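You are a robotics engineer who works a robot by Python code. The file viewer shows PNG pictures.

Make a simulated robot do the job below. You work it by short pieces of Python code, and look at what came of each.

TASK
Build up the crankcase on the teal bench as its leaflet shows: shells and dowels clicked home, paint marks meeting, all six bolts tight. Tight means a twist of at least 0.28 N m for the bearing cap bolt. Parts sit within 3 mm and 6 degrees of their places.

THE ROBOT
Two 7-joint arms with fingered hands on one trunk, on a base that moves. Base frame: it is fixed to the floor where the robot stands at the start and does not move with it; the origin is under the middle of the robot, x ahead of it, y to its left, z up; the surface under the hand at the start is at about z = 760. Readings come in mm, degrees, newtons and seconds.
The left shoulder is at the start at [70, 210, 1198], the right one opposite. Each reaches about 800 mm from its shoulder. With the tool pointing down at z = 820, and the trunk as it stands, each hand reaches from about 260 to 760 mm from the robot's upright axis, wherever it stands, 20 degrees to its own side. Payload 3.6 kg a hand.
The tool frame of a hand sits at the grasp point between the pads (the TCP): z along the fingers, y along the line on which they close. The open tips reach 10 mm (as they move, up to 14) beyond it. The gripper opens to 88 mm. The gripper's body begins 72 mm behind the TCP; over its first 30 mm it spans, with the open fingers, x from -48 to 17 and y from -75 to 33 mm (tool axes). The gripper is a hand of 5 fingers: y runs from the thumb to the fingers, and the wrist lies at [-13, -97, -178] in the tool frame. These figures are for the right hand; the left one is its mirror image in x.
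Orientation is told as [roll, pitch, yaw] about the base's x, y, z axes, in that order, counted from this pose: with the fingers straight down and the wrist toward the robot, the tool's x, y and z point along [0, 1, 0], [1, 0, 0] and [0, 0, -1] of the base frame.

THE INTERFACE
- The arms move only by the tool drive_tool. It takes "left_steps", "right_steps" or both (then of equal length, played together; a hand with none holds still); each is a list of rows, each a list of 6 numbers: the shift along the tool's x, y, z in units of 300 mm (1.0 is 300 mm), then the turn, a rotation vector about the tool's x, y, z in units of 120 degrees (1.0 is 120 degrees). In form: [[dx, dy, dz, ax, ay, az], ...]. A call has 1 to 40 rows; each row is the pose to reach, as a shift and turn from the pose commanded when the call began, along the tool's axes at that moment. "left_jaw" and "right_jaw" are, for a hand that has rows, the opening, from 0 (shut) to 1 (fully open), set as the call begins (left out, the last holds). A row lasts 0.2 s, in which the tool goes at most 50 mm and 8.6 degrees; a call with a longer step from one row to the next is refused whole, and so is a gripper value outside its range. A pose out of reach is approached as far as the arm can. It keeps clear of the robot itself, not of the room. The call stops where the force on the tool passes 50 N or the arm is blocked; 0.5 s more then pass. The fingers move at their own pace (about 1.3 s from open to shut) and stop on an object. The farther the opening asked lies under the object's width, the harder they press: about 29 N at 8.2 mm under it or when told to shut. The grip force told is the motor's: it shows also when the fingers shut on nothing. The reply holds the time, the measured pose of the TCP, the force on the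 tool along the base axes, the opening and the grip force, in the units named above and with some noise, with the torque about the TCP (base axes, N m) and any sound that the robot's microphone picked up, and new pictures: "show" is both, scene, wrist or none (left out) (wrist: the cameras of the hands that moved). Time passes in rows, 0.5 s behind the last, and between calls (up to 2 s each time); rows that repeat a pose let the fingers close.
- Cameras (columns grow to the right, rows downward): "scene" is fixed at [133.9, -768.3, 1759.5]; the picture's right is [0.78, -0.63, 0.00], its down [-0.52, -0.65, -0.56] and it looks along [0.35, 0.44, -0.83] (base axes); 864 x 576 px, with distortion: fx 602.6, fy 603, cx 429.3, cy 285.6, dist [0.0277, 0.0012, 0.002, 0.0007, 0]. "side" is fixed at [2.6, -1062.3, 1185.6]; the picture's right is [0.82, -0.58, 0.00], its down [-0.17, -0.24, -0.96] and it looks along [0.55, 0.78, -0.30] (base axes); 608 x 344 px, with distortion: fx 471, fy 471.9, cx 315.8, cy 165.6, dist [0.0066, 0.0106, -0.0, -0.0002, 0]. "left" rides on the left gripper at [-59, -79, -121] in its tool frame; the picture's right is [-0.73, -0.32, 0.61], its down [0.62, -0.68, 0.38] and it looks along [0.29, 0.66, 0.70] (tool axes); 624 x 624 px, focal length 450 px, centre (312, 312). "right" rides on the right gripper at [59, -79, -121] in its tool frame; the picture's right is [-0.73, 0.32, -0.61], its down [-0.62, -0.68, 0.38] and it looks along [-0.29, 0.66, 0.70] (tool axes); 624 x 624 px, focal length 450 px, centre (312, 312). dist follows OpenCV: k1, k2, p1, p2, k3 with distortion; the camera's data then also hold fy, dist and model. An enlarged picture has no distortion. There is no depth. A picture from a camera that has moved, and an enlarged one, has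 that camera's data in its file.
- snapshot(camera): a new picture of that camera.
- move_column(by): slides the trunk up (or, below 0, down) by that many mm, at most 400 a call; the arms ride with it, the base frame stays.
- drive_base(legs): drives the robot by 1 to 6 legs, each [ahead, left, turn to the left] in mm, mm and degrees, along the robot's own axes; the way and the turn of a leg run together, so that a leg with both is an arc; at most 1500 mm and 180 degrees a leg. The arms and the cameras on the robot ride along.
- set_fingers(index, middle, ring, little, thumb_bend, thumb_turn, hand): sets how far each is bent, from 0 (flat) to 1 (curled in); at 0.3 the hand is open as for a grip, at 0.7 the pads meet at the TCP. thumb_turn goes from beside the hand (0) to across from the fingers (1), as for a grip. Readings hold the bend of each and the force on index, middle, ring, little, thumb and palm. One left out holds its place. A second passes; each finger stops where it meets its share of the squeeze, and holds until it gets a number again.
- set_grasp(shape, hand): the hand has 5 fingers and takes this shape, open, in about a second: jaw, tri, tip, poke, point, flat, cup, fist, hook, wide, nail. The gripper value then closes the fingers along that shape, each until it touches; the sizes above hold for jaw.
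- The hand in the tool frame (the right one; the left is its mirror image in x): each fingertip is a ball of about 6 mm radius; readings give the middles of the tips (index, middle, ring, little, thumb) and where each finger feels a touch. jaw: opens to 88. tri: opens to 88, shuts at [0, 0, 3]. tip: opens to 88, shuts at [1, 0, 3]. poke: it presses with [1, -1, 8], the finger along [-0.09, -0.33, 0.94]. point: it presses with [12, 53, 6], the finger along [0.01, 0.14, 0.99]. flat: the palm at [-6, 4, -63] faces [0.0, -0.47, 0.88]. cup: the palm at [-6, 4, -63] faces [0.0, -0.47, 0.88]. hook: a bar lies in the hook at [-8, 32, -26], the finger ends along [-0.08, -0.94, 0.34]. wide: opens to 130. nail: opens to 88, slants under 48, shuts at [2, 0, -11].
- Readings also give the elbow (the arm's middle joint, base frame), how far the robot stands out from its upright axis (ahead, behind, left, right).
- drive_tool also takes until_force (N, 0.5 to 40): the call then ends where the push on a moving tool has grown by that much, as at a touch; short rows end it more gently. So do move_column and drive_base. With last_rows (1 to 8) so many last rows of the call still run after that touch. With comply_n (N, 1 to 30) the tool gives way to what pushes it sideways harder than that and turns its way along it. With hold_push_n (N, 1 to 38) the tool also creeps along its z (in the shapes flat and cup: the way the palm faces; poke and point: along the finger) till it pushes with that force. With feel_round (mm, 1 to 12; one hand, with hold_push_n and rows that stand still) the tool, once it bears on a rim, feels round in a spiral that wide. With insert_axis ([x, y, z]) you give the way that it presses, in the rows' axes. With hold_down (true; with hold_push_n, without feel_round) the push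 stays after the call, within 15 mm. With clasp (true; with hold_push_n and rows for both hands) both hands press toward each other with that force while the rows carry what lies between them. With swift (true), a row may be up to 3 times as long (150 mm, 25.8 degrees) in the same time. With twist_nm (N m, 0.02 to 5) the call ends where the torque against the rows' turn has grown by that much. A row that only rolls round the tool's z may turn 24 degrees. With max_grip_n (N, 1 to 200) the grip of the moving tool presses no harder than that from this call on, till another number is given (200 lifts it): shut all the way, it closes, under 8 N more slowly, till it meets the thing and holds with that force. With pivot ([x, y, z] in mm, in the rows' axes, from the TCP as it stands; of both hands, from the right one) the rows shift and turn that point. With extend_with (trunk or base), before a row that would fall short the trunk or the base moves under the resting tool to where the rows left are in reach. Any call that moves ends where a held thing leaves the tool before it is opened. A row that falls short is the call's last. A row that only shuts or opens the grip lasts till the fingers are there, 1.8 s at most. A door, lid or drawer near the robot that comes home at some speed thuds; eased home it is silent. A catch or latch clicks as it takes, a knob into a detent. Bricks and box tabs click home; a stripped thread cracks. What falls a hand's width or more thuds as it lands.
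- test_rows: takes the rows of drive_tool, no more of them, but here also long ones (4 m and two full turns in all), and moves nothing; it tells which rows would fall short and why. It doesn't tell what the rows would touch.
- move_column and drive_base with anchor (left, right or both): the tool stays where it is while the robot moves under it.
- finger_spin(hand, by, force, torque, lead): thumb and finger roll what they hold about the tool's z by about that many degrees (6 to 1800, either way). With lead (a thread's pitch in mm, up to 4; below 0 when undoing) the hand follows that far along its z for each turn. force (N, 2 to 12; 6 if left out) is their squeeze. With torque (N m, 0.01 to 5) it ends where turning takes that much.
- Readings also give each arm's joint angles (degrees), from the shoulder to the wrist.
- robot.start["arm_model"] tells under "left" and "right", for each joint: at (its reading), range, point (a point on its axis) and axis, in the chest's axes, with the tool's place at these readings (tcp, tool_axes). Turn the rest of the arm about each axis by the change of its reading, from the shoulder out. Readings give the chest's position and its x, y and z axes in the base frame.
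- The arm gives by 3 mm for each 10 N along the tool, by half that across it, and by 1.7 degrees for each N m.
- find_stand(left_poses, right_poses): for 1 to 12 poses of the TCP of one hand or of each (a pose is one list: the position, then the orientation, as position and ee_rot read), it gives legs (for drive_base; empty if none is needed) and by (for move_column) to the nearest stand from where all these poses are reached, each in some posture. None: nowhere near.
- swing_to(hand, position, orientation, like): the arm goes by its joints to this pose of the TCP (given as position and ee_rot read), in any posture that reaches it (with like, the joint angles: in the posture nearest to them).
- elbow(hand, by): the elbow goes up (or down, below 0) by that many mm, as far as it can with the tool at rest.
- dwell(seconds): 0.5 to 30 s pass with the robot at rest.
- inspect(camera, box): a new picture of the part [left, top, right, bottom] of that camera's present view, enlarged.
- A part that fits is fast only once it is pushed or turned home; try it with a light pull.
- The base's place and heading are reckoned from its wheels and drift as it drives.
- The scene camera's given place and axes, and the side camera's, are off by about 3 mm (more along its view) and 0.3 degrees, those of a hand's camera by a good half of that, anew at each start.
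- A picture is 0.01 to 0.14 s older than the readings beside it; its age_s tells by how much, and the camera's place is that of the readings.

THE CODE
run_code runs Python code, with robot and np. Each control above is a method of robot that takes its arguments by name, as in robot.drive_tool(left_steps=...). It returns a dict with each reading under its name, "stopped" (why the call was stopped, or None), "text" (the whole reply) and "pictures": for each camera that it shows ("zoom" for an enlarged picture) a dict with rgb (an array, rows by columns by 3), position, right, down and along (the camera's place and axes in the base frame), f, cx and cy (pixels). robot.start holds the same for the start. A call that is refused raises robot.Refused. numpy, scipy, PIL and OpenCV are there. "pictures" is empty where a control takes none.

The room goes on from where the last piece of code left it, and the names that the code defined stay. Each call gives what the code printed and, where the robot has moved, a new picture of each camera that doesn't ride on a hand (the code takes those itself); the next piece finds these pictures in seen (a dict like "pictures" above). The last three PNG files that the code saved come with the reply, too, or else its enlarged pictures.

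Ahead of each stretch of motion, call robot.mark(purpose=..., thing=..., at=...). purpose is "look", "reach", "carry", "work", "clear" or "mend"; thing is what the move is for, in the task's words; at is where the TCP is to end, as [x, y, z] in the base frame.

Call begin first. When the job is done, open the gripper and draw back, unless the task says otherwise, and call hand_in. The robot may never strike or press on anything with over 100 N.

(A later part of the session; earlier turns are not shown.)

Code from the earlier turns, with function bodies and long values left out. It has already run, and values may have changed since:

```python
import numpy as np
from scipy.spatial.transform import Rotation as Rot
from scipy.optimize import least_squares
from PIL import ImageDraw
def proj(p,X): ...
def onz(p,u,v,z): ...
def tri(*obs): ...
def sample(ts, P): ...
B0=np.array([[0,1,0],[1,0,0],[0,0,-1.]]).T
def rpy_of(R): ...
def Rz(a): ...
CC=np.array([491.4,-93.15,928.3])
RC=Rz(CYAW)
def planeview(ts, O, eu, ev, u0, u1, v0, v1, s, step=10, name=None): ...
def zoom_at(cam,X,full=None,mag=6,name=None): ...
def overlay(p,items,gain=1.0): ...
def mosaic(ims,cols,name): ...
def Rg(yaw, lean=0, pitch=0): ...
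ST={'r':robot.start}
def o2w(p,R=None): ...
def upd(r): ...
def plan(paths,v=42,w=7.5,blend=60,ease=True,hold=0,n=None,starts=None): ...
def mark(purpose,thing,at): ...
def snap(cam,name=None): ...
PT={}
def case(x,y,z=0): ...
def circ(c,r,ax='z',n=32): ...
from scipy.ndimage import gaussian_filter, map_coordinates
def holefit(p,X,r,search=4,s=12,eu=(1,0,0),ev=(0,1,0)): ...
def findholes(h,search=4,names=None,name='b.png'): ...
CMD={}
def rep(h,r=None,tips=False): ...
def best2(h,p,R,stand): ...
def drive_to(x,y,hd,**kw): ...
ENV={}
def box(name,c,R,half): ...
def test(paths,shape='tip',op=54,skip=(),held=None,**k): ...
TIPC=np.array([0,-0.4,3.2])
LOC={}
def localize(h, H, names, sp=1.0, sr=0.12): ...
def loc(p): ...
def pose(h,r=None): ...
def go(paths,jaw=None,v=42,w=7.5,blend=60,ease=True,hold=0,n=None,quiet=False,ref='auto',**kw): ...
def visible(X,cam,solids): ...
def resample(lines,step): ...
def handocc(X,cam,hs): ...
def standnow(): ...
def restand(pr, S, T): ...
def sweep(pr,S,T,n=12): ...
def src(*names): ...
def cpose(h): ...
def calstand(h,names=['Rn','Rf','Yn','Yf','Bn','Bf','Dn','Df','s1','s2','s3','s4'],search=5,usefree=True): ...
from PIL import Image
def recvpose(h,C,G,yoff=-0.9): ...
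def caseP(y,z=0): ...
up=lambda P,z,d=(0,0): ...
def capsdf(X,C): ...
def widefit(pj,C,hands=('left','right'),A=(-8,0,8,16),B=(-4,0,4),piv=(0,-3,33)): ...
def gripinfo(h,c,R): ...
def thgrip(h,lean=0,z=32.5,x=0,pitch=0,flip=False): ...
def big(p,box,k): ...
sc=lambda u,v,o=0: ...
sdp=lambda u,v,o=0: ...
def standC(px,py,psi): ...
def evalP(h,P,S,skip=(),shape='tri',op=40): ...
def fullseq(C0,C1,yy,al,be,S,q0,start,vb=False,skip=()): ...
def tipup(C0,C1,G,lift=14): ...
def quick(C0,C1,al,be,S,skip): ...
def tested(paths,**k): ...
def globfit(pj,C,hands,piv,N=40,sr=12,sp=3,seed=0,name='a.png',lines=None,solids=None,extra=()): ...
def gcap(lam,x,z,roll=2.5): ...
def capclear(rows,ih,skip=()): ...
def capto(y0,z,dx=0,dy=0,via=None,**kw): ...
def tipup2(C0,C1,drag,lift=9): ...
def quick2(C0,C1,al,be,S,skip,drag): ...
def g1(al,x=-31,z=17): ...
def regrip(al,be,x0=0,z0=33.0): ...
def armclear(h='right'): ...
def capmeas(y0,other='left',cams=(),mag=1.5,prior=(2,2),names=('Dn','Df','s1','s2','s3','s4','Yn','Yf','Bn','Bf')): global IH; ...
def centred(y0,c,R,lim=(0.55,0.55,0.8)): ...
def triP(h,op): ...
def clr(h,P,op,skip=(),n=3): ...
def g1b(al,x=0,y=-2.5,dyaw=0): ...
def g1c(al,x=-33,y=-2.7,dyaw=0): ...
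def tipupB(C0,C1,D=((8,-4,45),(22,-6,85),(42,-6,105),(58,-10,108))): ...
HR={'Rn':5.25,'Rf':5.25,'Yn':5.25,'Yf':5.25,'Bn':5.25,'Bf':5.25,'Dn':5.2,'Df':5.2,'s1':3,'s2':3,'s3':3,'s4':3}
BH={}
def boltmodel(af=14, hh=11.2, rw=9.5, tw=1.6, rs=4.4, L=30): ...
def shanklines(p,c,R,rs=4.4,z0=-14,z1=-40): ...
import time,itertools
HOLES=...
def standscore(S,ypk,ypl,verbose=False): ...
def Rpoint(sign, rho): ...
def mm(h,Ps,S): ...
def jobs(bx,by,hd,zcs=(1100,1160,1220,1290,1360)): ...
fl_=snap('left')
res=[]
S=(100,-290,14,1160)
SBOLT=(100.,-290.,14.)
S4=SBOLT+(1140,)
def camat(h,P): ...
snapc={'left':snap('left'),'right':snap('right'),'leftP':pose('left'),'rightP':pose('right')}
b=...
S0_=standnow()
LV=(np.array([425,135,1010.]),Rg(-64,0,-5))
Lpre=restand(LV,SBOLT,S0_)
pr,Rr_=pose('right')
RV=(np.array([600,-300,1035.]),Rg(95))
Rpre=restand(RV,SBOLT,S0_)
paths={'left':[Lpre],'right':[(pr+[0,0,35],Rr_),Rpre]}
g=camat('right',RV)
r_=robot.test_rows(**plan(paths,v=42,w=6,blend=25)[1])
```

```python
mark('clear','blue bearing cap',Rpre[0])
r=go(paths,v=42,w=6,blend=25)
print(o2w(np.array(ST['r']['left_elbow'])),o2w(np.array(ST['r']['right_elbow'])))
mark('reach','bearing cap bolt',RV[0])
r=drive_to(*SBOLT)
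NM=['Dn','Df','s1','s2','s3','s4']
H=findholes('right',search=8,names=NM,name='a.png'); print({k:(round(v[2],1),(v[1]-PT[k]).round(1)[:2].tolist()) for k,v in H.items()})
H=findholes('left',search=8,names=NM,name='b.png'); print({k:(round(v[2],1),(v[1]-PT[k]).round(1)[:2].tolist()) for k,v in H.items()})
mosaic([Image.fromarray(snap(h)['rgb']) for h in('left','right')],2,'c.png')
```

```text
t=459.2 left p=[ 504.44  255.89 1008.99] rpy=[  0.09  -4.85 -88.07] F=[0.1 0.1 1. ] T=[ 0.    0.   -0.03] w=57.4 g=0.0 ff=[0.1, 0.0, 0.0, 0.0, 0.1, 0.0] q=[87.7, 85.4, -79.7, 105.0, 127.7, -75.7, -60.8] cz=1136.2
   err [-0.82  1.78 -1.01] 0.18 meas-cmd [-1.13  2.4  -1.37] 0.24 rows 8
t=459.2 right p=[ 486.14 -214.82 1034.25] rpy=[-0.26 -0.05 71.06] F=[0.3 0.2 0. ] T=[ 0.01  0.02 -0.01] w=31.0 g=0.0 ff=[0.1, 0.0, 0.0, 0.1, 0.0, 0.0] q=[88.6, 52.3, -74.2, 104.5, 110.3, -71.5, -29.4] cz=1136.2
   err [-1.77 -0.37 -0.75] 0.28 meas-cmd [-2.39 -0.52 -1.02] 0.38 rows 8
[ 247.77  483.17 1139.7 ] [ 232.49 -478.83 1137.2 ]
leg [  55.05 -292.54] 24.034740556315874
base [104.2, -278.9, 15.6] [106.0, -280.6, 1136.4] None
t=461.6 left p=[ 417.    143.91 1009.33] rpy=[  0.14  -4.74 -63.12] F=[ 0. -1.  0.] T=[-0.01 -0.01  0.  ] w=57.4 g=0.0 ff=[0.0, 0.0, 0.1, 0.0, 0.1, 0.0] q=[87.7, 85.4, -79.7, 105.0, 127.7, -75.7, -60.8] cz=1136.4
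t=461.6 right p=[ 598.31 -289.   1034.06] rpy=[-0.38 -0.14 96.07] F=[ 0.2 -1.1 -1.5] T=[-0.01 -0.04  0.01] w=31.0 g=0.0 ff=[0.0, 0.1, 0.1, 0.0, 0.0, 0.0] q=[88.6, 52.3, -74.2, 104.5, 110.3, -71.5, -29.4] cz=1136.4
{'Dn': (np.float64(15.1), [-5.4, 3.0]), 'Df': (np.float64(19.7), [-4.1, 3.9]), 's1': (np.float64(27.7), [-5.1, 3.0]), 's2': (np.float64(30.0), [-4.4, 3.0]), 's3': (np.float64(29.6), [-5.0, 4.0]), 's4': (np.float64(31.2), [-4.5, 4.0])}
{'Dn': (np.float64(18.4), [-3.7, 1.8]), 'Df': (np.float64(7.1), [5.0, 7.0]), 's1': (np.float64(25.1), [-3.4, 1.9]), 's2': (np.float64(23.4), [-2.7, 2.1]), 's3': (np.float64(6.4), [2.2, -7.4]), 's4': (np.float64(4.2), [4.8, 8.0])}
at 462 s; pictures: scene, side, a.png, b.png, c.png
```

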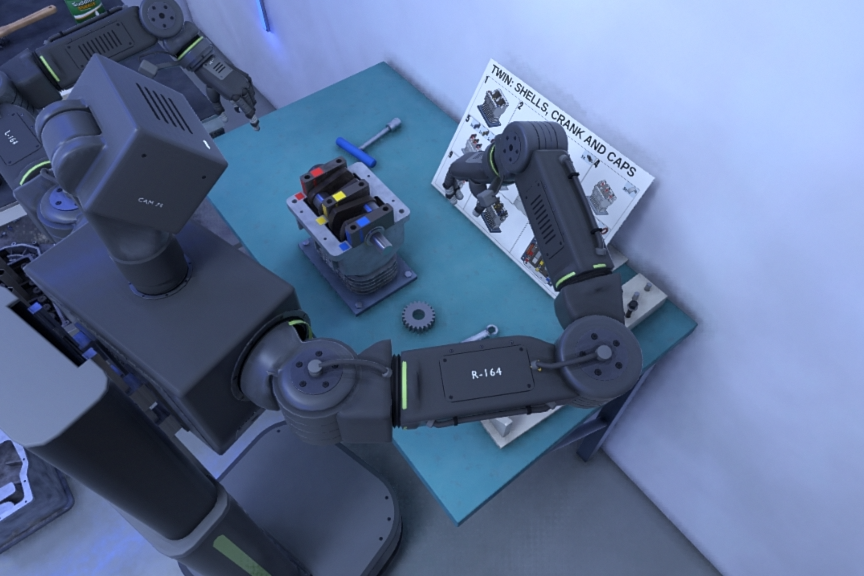

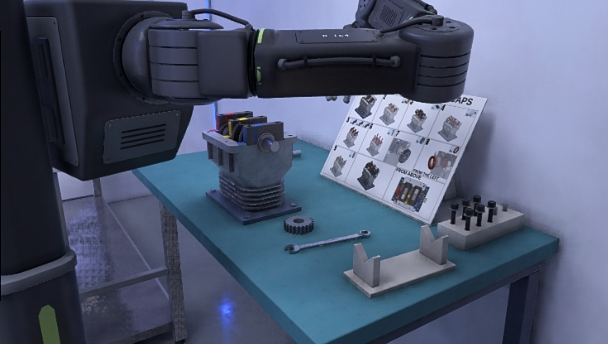

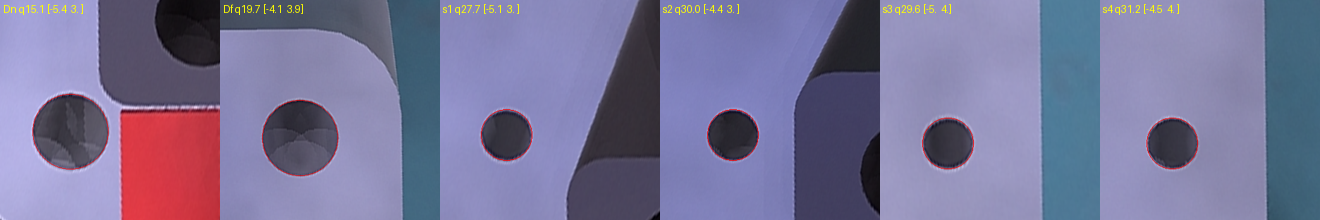

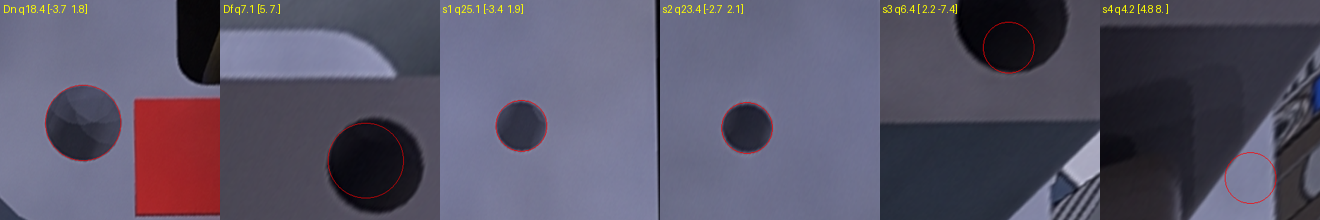

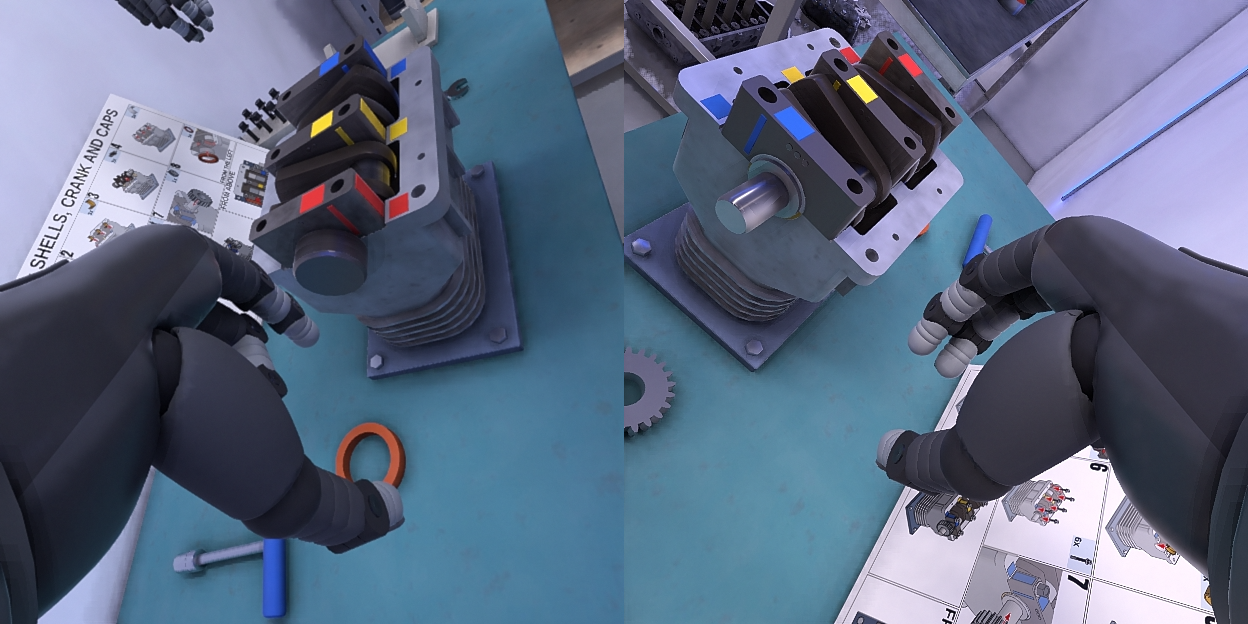

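```python
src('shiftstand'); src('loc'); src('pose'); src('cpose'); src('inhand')
H,ok=calstand('right',names=NM,search=8)
for h in('right','left'):
    H=findholes(h,search=4,names=NM,name='_t.png'); ok=[k for k in H if H[k][2]>9.5]; print(h,{k:(round(v[2],1),(v[1]-PT[k]).round(1)[:2].tolist()) for k,v in H.items()}); localize(h,H,ok,sp=1.5,sr=0.15)
ims=[]; obsH={}
for h in('right','left'):
    f=snap(h)
    for k in HOLES:
        z=loc(zoom_at(h,HOLES[k],f,5)); X,q,im=holefit(z,HOLES[k],5.25,3); obsH.setdefault(k,[]).append((z,*proj(z,X)[0])); print(h,k,round(q,1),((X-CC)@RC).round(2)); ims.append(im.resize((200,200)))
mosaic(ims,6,'a.png')
for k in HOLES:
    X,res=tri(*obsH[k]); print(k,((X-CC)@RC).round(2),res)
```

```text
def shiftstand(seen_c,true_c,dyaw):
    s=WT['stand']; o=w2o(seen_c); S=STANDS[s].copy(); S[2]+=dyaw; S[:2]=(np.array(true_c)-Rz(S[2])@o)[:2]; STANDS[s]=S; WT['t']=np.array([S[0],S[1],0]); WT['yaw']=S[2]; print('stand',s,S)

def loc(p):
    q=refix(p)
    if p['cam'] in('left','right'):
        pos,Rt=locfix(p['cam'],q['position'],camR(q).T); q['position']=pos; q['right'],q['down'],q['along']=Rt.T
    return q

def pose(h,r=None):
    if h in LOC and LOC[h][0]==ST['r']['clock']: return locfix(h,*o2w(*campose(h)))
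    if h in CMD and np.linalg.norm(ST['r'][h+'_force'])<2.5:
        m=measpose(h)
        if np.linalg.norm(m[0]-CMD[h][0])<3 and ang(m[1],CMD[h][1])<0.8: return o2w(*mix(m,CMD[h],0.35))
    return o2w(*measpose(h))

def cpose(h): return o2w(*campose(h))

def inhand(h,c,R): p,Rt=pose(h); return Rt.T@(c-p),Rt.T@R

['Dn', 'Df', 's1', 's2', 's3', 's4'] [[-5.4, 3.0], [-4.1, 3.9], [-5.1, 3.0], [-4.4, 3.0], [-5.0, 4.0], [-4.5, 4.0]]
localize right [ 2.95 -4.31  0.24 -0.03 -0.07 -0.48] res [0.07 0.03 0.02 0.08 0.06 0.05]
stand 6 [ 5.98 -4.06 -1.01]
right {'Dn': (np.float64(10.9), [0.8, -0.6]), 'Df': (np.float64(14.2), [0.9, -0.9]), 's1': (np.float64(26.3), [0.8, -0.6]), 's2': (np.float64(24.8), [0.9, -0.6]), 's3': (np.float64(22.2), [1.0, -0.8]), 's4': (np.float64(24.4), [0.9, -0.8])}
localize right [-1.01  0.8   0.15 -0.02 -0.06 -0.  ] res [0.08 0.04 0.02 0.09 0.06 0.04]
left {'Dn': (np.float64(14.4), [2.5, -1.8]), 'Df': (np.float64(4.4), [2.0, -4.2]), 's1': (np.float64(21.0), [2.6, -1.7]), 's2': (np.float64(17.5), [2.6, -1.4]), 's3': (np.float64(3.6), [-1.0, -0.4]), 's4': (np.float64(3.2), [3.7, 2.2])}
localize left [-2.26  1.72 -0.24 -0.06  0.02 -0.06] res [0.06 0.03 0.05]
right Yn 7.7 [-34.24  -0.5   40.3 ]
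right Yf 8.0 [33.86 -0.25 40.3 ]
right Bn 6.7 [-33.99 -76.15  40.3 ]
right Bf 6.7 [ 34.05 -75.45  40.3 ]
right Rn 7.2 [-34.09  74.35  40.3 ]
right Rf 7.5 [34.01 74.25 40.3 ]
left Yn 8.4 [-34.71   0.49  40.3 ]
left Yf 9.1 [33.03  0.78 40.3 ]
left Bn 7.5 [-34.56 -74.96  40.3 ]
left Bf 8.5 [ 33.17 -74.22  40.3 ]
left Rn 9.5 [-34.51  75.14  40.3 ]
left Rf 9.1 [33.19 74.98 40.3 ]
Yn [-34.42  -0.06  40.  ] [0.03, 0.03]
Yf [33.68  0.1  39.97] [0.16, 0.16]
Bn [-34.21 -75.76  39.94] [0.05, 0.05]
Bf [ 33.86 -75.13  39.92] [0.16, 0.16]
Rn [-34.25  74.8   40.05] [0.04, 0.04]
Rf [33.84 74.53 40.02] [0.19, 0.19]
at 462 s; pictures: _t.png, a.png
```

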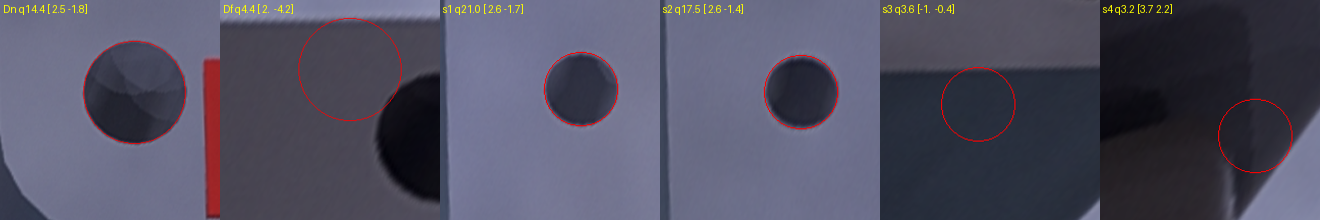

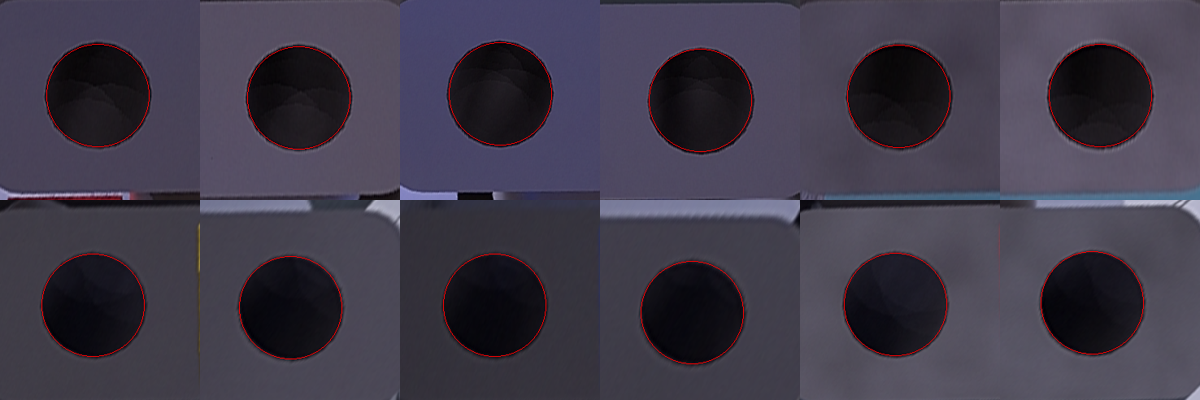

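```python
for k in HOLES:
    X,res=tri(*obsH[k]); X=X+RC@[0.15,0,0]; HOLES[k]=X; PT['t'+k]=X; HR['t'+k]=5.45
ENV.pop('rack'); 
box('rack',[809,-520.3,775.2],Rz(-1.0),[96,42,17.4])
for k in ('A1','A2','A3','B1','B2','B3'): box('b'+k,BH[k]-[0,0,21.5],np.eye(3),[7.5,7.5,21.5])
for k in ('D1','D2'): box('b'+k,BH[k]-[0,0,8.5],np.eye(3),[5,5,8.5])
BL={'L':None}
def boltlines(p,c,R,L=None,hexa=True,z1=-41):
    ln,so=boltmodel(L=(L or 50)-12.8)
    out=(ln[:8] if hexa else [])+ln[8:]
    out=out+shanklines(p,c,R,rs=BL.get('rs',4.4),z0=-13.5,z1=(-L+1.5 if L else z1))
    if L: out.append(circ([0,0,-L+BL.get('ch',0.5)],BL.get('rs',4.4)))
    return out,so
def genfit(pics,model,c0,R0,prior=(3,3),win=(3,2,1.2,0.8,0.6),step=0.8,hands=(),extra=(),name='a.png',gain=1.8,piv=(0,0,0),thr=0.035):
    x=np.zeros(6); pv=np.r_[np.ones(3)*prior[0],np.ones(3)*prior[1]] if len(prior)==2 else np.array(prior,float); piv=np.array(piv,float)
    G=[gaussian_filter(np.log(p['rgb'].astype(float)+18),(1.1,1.1,0)) for p in pics]
    def PR(x):
        R=Rot.from_rotvec(np.radians(x[3:])).as_matrix()@R0; return c0+R0@piv+x[:3]-R@piv,R
    for wmm in win:
        c,R=PR(x); M=[]
        for p,I in zip(pics,G):
            lines,solids=model(p,c,R); X,T=resample(lines,step)
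            cam=np.array(p['position']); W=c+X@R.T; v=visible(X,R.T@(cam-c),solids)&handocc(W,cam,hands)
            for ec,eR,es in extra: v&=visible((W-ec)@eR,eR.T@(cam-ec),es)
            uv=proj(p,W); t2=proj(p,W+0.5*T@R.T)-uv; ln=np.linalg.norm(t2,axis=1); n=np.c_[-t2[:,1],t2[:,0]]/ln[:,None]; k=p['f']/((W-cam)@p['along'])
            Hh,Ww=I.shape[:2]; v&=(uv[:,0]>4)&(uv[:,1]>4)&(uv[:,0]<Ww-4)&(uv[:,1]<Hh-4)&(ln>0.12*k)
            idx=np.where(v)[0]
            if not len(idx): M.append((p,X[idx],np.zeros((0,2)),n[idx],k[idx],k[idx],X[idx],0)); continue
            o=np.linspace(-1,1,41)*wmm; q=uv[idx,None]+n[idx,None]*(o[None,:]*k[idx,None])[...,None]; tt=t2[idx]/ln[idx,None]; g=0
            for ch in range(3):
                dd=0
                for s_ in(-2,0,2):
                    a=q+n[idx,None]+s_*tt[:,None]; b=q-n[idx,None]+s_*tt[:,None]
                    dd=dd+map_coordinates(I[...,ch],[a[...,1],a[...,0]],order=1,mode='nearest')-map_coordinates(I[...,ch],[b[...,1],b[...,0]],order=1,mode='nearest')
                g=g+(dd/3)**2
            g=np.sqrt(g); pk=np.zeros_like(g,bool); pk[:,1:-1]=(g[:,1:-1]>=g[:,:-2])&(g[:,1:-1]>=g[:,2:])
            sc=np.sqrt(g)*pk*np.exp(-0.5*(o/(0.8*wmm))**2); j=sc.argmax(1); gm=g[np.arange(len(j)),j]; ok=(gm>thr)&(sc.max(1)>0)
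            M.append((p,X[idx[ok]],q[np.arange(len(j)),j][ok],n[idx][ok],k[idx][ok],np.minimum(1,gm[ok]/0.15),X[idx],len(idx)))
        def f(x):
            c,R=PR(x); return np.concatenate([((proj(p,c+X@R.T)-q)*n).sum(1)/k*np.sqrt(w)/0.5 for p,X,q,n,k,w,_,_ in M if len(X)]+[x/pv])
        x=least_squares(f,x,loss='cauchy',f_scale=wmm*0.7).x
    c,R=PR(x); sco=[]
    for p,X,q,n,k,w,_,N in M:
        if len(X): e=np.abs(((proj(p,c+X@R.T)-q)*n).sum(1)/k); sco.append((float((w*(e<0.25)).sum()),N))
        else: sco.append((0,N))
    if name:
        ims=[]
        for p,X,q,n,k,w,XA,N in M:
            im=Image.fromarray(np.clip(p['rgb']*float(gain),0,255).astype(np.uint8)); d=ImageDraw.Draw(im)
            if len(XA):
                for u,v_ in proj(p,c+XA@R.T): d.ellipse([u-0.9,v_-0.9,u+0.9,v_+0.9],fill=(255,30,30))
            ims.append(im)
        mosaic(ims,len(ims),name)
    return c,R,sum(s[0] for s in sco)/(sum(s[1] for s in sco)+10),[(round(a),b) for a,b in sco]
def bestfit(pics,model,c0,R0,N=10,sp=(1.5,1.5,0.7),sr=(0.5,0.5,0.5),seed=0,name='a.png',piv=(0,0,0),**kw):
    rg=np.random.default_rng(seed); res=[]; piv=np.array(piv,float)
    for i in range(N):
        Q=Rot.from_rotvec(np.radians(rg.normal(size=3)*sr*(i>0))).as_matrix(); R=Q@R0; c=c0+R0@piv+rg.normal(size=3)*sp*(i>0)-R@piv
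        try: res.append(genfit(pics,model,c,R,name=None,piv=piv,**kw))
        except Exception as e: print('x',e)
    res.sort(key=lambda t:-t[2]); print('scores',[round(t[2],2) for t in res[:6]])
    kw['win']=(0.8,0.6); return genfit(pics,model,res[0][0],res[0][1],name=name,piv=piv,**kw)
YPK=29
def pickP(k,dz=0): return (BH[k]+[0,0,-4.5+3.2+dz],Rg(YPK))
HOV=pickP('A1',32)
paths={'right':[(np.array([690,-440,945.]),Rg(45)),up(HOV,15),HOV]}
P=test(paths,shape='tip',op=30,v=44,w=7.5,blend=60)
print([ (k,clr('right',pickP(k),26,skip=('b'+k,))) for k in ('A1','B1','A2')])
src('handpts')
```

```text
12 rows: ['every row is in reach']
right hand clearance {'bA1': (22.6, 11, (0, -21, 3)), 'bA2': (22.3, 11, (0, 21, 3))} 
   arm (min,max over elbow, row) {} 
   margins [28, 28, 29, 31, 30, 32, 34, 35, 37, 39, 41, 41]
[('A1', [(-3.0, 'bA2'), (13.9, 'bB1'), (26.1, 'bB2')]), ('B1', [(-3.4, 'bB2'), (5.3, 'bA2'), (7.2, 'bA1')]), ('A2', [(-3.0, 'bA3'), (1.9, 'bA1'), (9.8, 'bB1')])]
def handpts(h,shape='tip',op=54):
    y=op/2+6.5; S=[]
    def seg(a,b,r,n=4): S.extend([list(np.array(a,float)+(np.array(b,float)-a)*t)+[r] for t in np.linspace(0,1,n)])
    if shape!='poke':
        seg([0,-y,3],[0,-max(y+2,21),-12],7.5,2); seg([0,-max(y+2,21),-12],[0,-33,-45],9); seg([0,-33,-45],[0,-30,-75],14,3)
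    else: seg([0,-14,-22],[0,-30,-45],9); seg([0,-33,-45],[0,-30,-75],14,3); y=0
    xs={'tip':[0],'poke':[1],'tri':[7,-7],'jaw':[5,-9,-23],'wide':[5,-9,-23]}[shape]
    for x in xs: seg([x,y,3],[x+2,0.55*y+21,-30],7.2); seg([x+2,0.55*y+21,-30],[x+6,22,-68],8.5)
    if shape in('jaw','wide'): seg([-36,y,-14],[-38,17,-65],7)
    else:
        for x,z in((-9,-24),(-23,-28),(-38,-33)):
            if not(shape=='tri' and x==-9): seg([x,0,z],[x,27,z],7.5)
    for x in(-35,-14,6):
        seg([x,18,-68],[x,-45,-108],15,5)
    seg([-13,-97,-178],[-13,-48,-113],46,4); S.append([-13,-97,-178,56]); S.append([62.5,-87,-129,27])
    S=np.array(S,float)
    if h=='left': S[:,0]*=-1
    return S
at 462 s; pictures: scene, side
```

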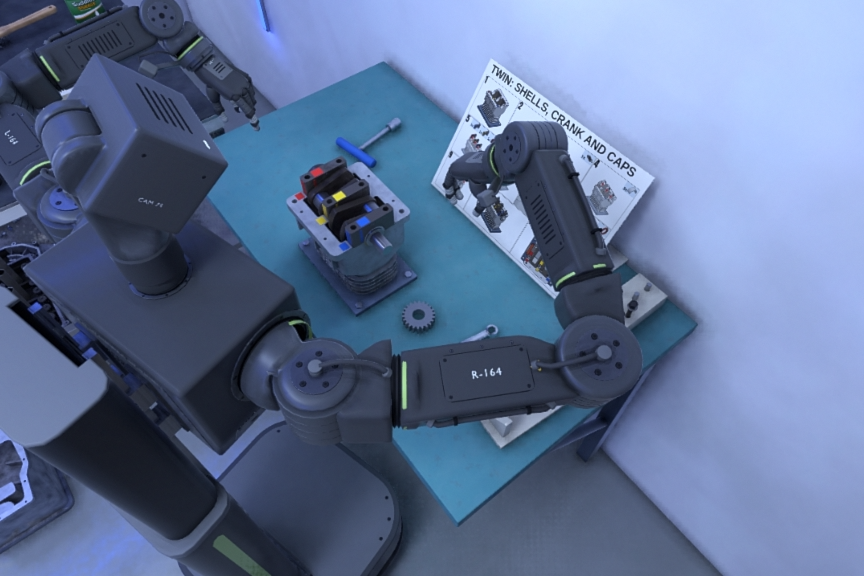

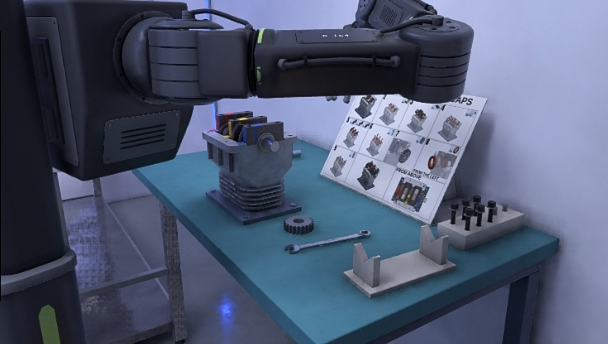

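```python
mark('reach','bearing cap bolt',pickP('A1')[0])
keep=dict(CMD); upd(robot.set_grasp(shape='tip',hand='right')); CMD.clear(); CMD.update(keep)
r=go(paths,jaw={'right':25/88},v=44,w=7.5,blend=60,max_grip_n=12)
rep('right',tips=True)
def lookbolt(k,mag=3.5,name='a.png'):
    z=zoom_at('right',BH[k]-[0,0,15],snap('right'),mag)
    c,R,s,n=bestfit([z],boltlines,BH[k],Rz(29),N=12,sp=(1.8,1.8,0.0),sr=(0,0,2),prior=(3,3,0.15,0.3,0.3,3),hands=('right',),name=name)
    p,Rt=cpose('right'); print(k,'seen',c,'d',c-BH[k],'yaw',rpy_of(R@B0)[2],'score',round(s,2),n,'in tool',Rt.T@(c-p)); return c,R,z
c,R,z=lookbolt('A1')
zs1=zoom_at('side',pose('right')[0]-[0,0,20],None,6); zs2=zoom_at('scene',pose('right')[0]-[0,0,20],None,6)
p,Rt=pose('right'); tp=p+np.array(ST['r']['right_fingertips'])@Rt.T
mosaic([overlay(q,[([circ(tp[i],6,'z'),circ(tp[i],6,'x'),circ(tp[i],6,'y')],np.zeros(3),np.eye(3)) for i in(0,4)],1.5).resize((912,519 if q is zs1 else 608)) for q in(zs1,)],1,'b.png')
```

```text
t=466.5 right p=[ 738.15 -500.34  865.59] rpy=[-0.12  0.14 29.16] F=[ 0.2  0.  -1. ] T=[-0.01 -0.01  0.04] w=25.8 g=0.1 ff=[0.1, 0.1, 0.0, 0.1, 0.0, 0.0] q=[72.2, 70.5, -83.9, 93.7, 75.4, -43.4, 12.8] cz=1138.0
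   err [ 0.14  0.45 -1.01] 0.24 meas-cmd [ 0.18  0.61 -1.37] 0.33 rows 12
t=466.5 right p=[ 738.15 -500.34  865.59] rpy=[-0.12  0.14 29.16] F=[ 0.2  0.  -1. ] T=[-0.01 -0.01  0.04] w=25.8 g=0.1 ff=[0.1, 0.1, 0.0, 0.1, 0.0, 0.0] q=[72.2, 70.5, -83.9, 93.7, 75.4, -43.4, 12.8] cz=1138.0
  tips [[0.2, 18.3, 2.9], [-7.0, -3.1, -39.6], [-21.2, -6.3, -46.2], [-30.8, -6.8, -52.0], [0.5, -20.2, 2.1]] bend [0.59, 0.93, 0.95, 0.96, 0.59, 1.0]
scores [0.65, 0.62, 0.62, 0.61, 0.61, 0.61]
A1 seen [ 739.91 -501.5   835.91] d [ 1.9  -0.72  0.01] yaw 31.279746632922624 score 0.63 [(151, 230)] in tool [-1.59  0.7  29.65]
at 466 s; pictures: scene, side, a.png, b.png
```

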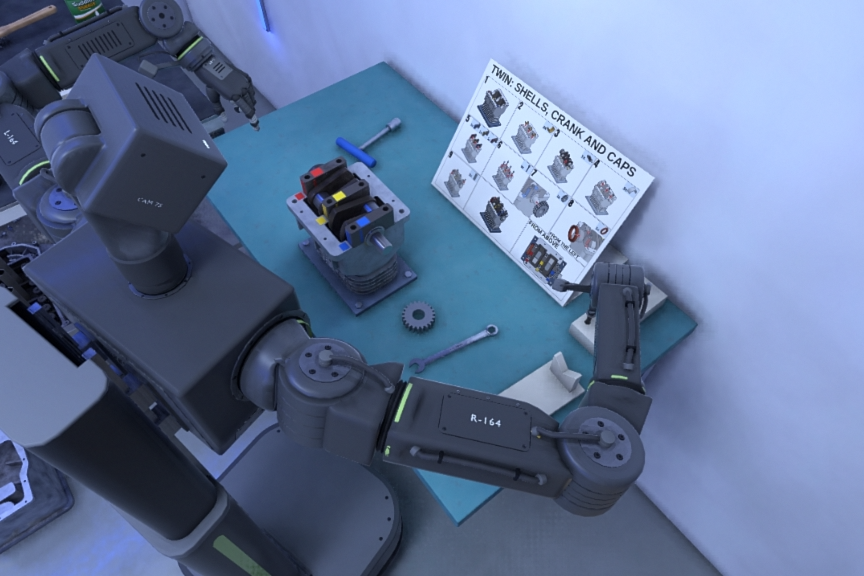

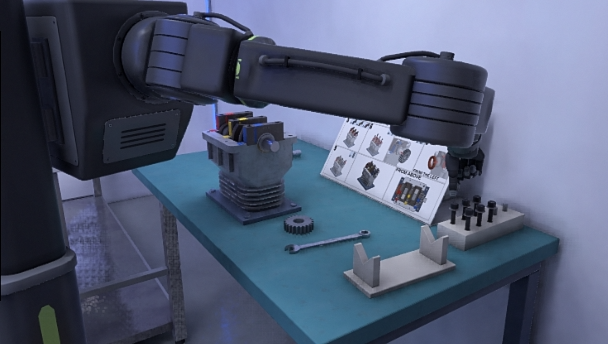

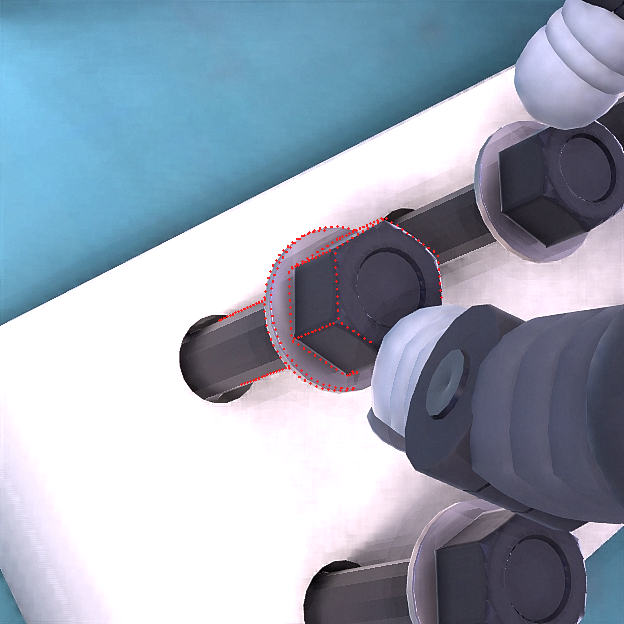

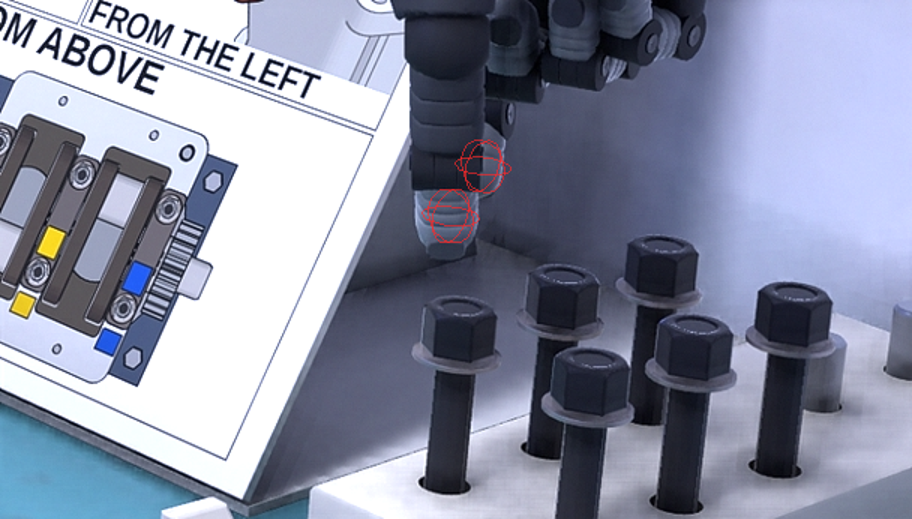

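```python
def pickto(cseen,yaw,depth=4.8,trust=0.85,k=None,**kw):
    # tool so that the middle between the tips is on the bolt's axis, depth under the top
    Rt=Rg(yaw); cc=cseen if k is None else BH[k]+(cseen-BH[k])*trust
    pc_,Rc_=cpose('right'); p0,R0=pose('right')
    p=cc-[0,0,depth]-Rt@np.array([0.4,-0.7,3.0])
    return p0+(p-pc_),Rt@Rc_.T@R0
T=pickto(c,30,k='A1')
r=go({'right':[up(T,14),T]},v=16,w=3,blend=6,ref='meas',until_force=5)
z=zoom_at('right',BH['A1']-[0,0,15],snap('right'),3.5)
c,R,s,n=bestfit([z],boltlines,c,R,N=8,sp=(1.2,1.2,0.0),sr=(0,0,2),prior=(3,3,0.15,0.3,0.3,3),hands=('right',))
p,Rt=cpose('right'); print(c-BH['A1'],s,'in tool',Rt.T@(c-p),ST['r']['right_fingertips'])
zs1=zoom_at('side',pose('right')[0],None,6); Image.fromarray(np.clip(zs1['rgb']*1.6,0,255).astype(np.uint8)).resize((1216,692),Image.BICUBIC).save('b.png')
```

```text
t=468.2 right p=[ 740.15 -501.27  835.16] rpy=[ 0.11 -0.18 29.81] F=[0.4 1.2 0.2] T=[ 0.   -0.04 -0.01] w=25.8 g=0.1 ff=[0.1, 0.0, 0.2, 0.0, 0.0, 0.0] q=[68.7, 69.1, -84.6, 90.8, 75.2, -38.7, 11.2] cz=1138.0
   err [0.12 0.15 1.02] 0.23 meas-cmd [0.25 0.52 0.47] 0.15 rows 4
scores [0.75, 0.75, 0.74, 0.74, 0.74, 0.74]
[ 0.75 -0.17 -0.  ] 0.7412496584557671 in tool [ 0.46 -0.37 -0.73] [[0.2, 18.3, 2.9], [-7.0, -3.1, -39.6], [-21.2, -6.3, -46.2], [-30.8, -6.8, -52.0], [0.5, -20.2, 2.1]]
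at 468 s; pictures: scene, side, a.png, b.png
```

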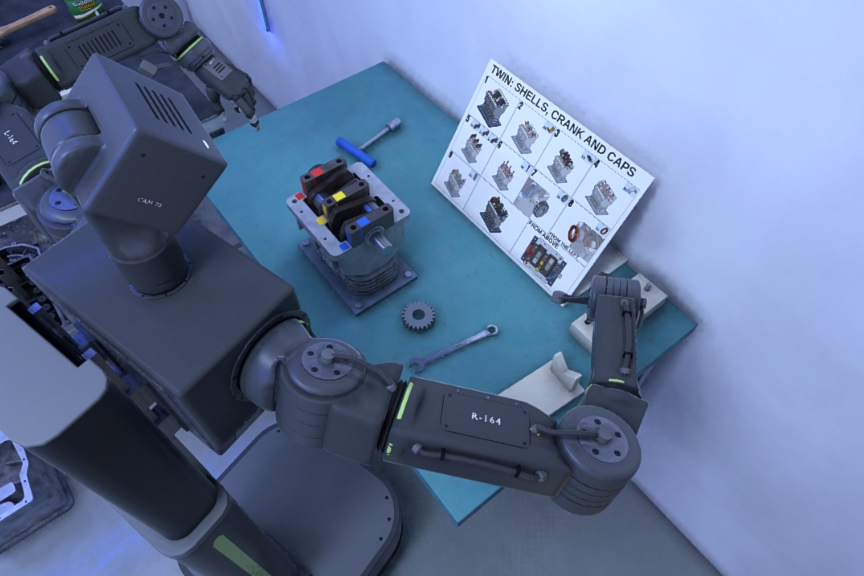

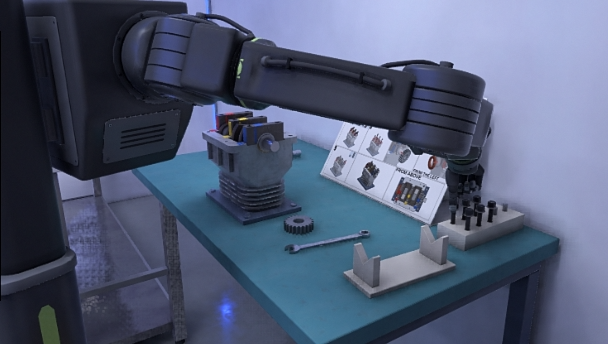

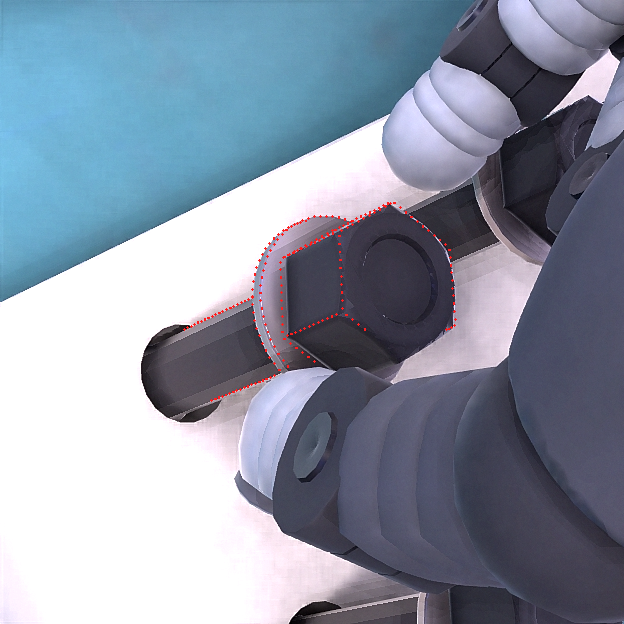

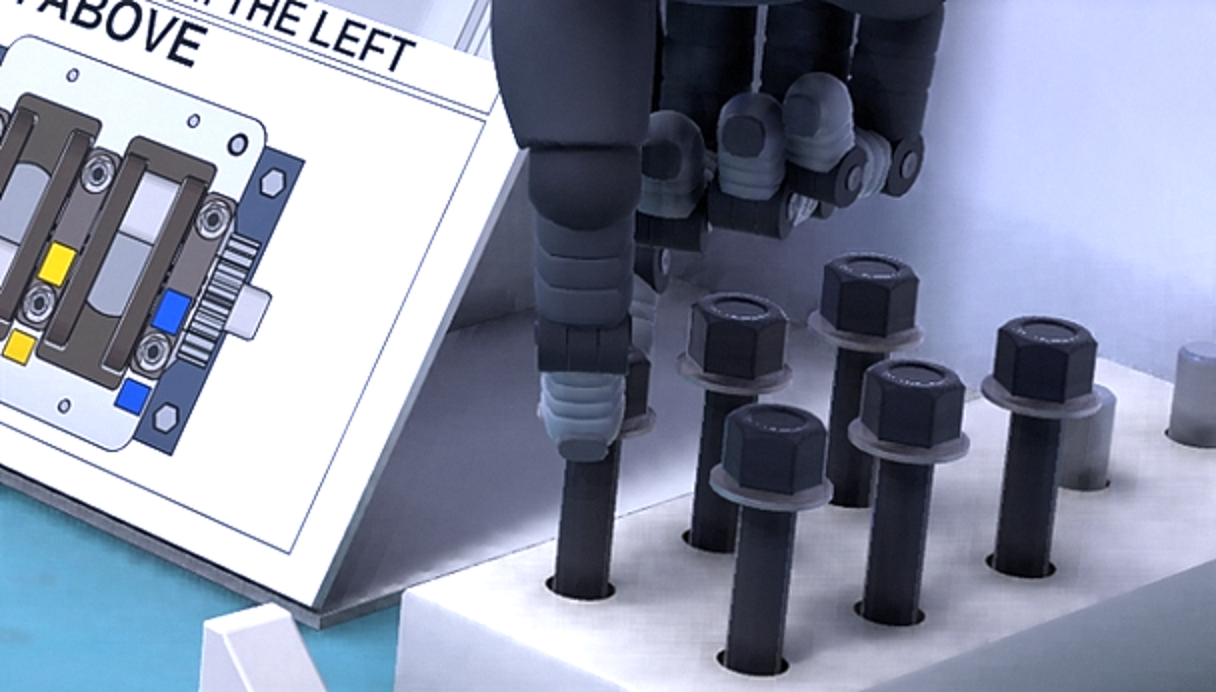

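```python
p,Rt=pose('right')
r=go({'right':[(p-[0,0,1.0],Rt)]},jaw={'right':0.0},n=1,hold=2,ref='meas',max_grip_n=12)
rep('right',tips=True)
p,Rt=pose('right')
mark('carry','bearing cap bolt',HOLES['Yf']+[0,0,25])
r=go({'right':[(p+[0,0,45],Rt)]},v=16,ref='meas')
rep('right',tips=True)
p,Rt=pose('right'); X=p-[0,0,33]
zr=zoom_at('right',X,snap('right'),3.0); zs1=zoom_at('side',X,None,6)
Image.fromarray(np.clip(zs1['rgb']*1.8,0,255).astype(np.uint8)).resize((1216,692),Image.BICUBIC).save('b.png')
Image.fromarray(np.clip(zr['rgb']*1.5,0,255).astype(np.uint8)).save('a.png')
```

```text
t=470.1 right p=[ 740.27 -501.9   833.27] rpy=[ 0.07 -0.24 29.74] F=[0.3 0.2 1.5] T=[-0.03 -0.03  0.  ] w=8.4 g=11.7 ff=[10.1, 0.0, 0.1, 0.1, 9.6, 0.0] q=[68.5, 69.0, -84.7, 90.6, 75.2, -38.4, 11.0] cz=1138.0
   err [ 0.12 -0.63 -0.89] 0.1 meas-cmd [ 0.35 -0.51 -0.9 ] 0.23 rows 3
t=470.1 right p=[ 740.27 -501.9   833.27] rpy=[ 0.07 -0.24 29.74] F=[0.3 0.2 1.5] T=[-0.03 -0.03  0.  ] w=8.4 g=11.7 ff=[10.1, 0.0, 0.1, 0.1, 9.6, 0.0] q=[68.5, 69.0, -84.7, 90.6, 75.2, -38.4, 11.0] cz=1138.0
  tips [[2.3, 10.0, 3.7], [-7.1, -2.7, -46.7], [-21.6, -4.6, -52.4], [-29.9, -7.0, -57.2], [-0.5, -11.2, 1.4]] bend [0.65, 0.98, 1.0, 1.0, 0.66, 1.0]
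t=471.6 right p=[ 739.51 -502.39  879.55] rpy=[ 0.04 -0.21 29.78] F=[-0.1 -0.1 -0.4] T=[0.02 0.04 0.03] w=7.2 g=11.4 ff=[11.4, 0.0, 0.0, 0.0, 11.3, 0.0] q=[72.3, 71.0, -81.7, 93.8, 77.2, -44.9, 10.7] cz=1138.0
   err [-0.76 -0.49  1.29] 0.06 meas-cmd [-0.87 -1.01  1.15] 0.13 rows 5
t=471.6 right p=[ 739.51 -502.39  879.55] rpy=[ 0.04 -0.21 29.78] F=[-0.1 -0.1 -0.4] T=[0.02 0.04 0.03] w=7.2 g=11.4 ff=[11.4, 0.0, 0.0, 0.0, 11.3, 0.0] q=[72.3, 71.0, -81.7, 93.8, 77.2, -44.9, 10.7] cz=1138.0
  tips [[-0.5, 9.9, 4.0], [-7.7, -2.3, -48.9], [-21.8, -3.3, -55.0], [-31.3, -4.9, -59.2], [0.5, -10.9, 3.1]] bend [0.65, 1.0, 1.0, 1.0, 0.67, 1.0]
at 472 s; pictures: scene, side, b.png, a.png
```

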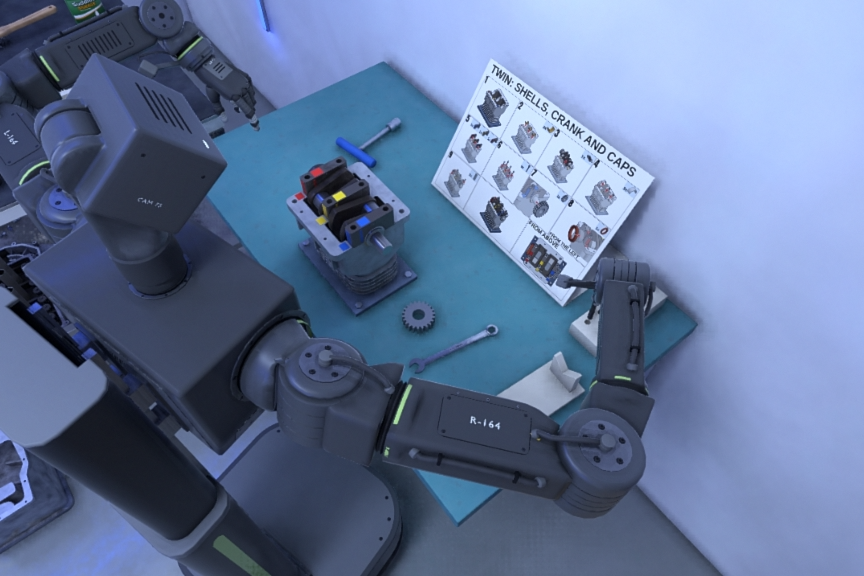

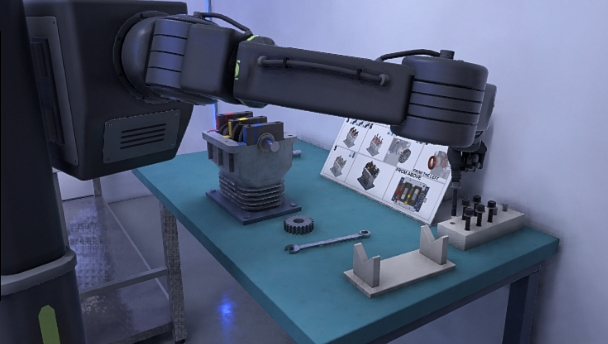

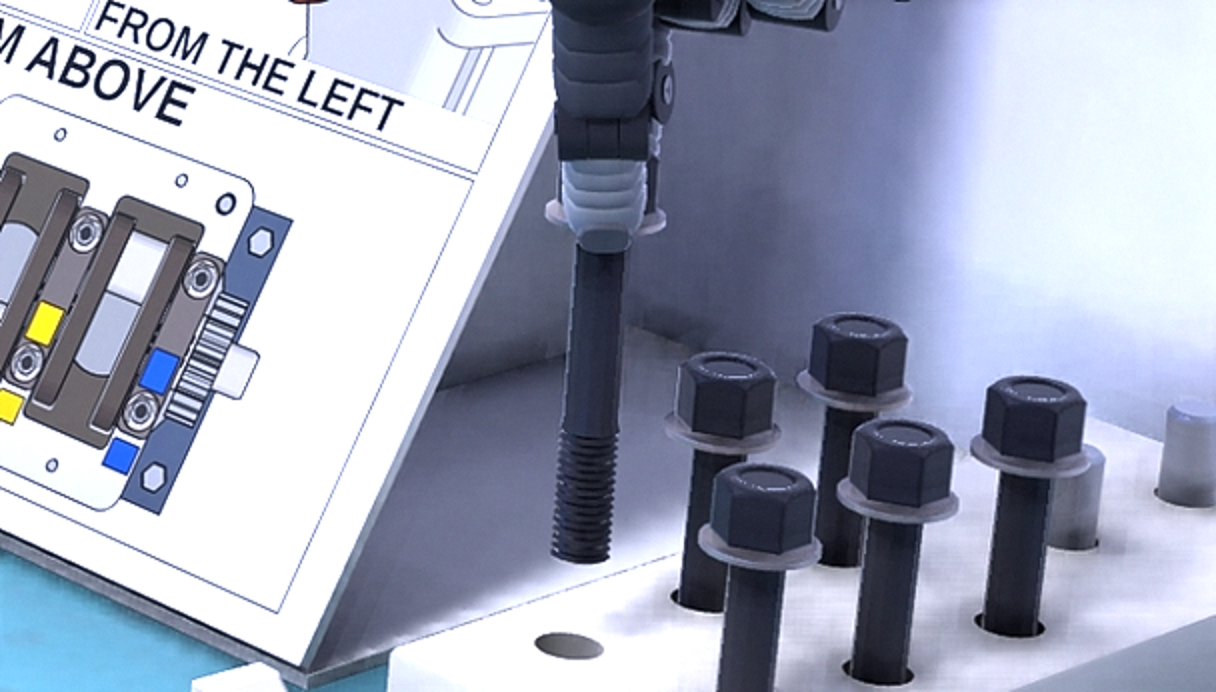

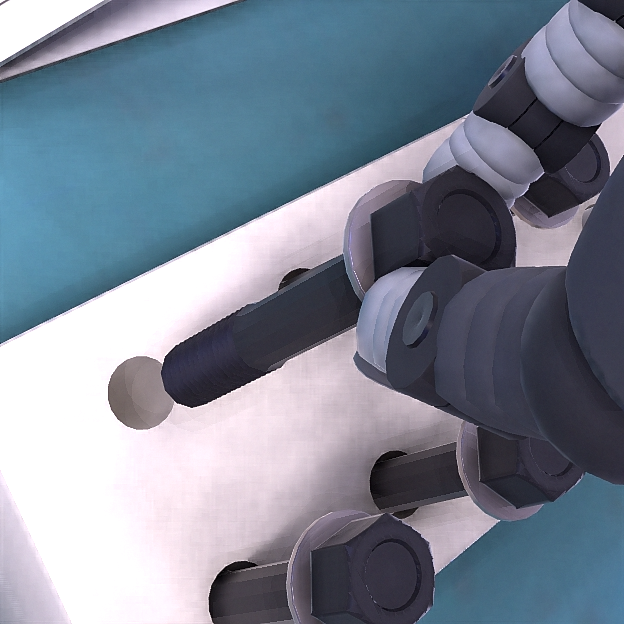

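```python
p,Rt=pose('right')
print(zs1['rgb'].shape)
c0=p+Rt@np.array([0.3,-0.5,-1.5])
c,R,s,n=bestfit([zr],lambda p_,c_,R_: boltlines(p_,c_,R_,z1=-46),c0,Rz(30),N=12,sp=(0.8,0.8,0.8),sr=(1.5,1.5,3),prior=(1.5,1.5,1.5,3,3,4),hands=('right',),piv=(0,0,-5))
print(c,Rot.from_matrix(R).as_euler('xyz',degrees=True),s,n,'in tool',Rt.T@(c-p))
v=c-zs1['position']; eu=np.array([v[1],-v[0],0]); eu/=np.linalg.norm(eu)
planeview([zs1],c,eu,[0,0,1],-20,20,-80,5,14,step=5,name='b.png')
g=np.arange(-50,-72,-0.05); prof=[]
for du in (-4.6,-2,0,2,4.4):
    I=sample([zs1],(c+eu*du+np.outer(g,[0,0,1]))[None]).astype(float).mean(2)[0]; I-=gaussian_filter(I,30); F=np.abs(np.fft.rfft(I*np.hanning(len(I)),8192)); fq=np.fft.rfftfreq(8192,0.05); m=(fq>0.3)&(fq<1.2); print(du,1/fq[m][F[m].argmax()])
```

```text
(346, 608, 3)
scores [0.7, 0.7, 0.69, 0.68, 0.68, 0.68]
[ 739.77 -500.37  883.31] [-0.72  2.7  31.28] 0.683638847966113 [(125, 173)] in tool [ 1.63  1.24 -3.75]
-4.6 1.517037037037037
-2 1.5340823970037454
0 1.5340823970037454
2 1.5456603773584905
4.4 1.528358208955224
at 472 s; pictures: a.png, b.png
```

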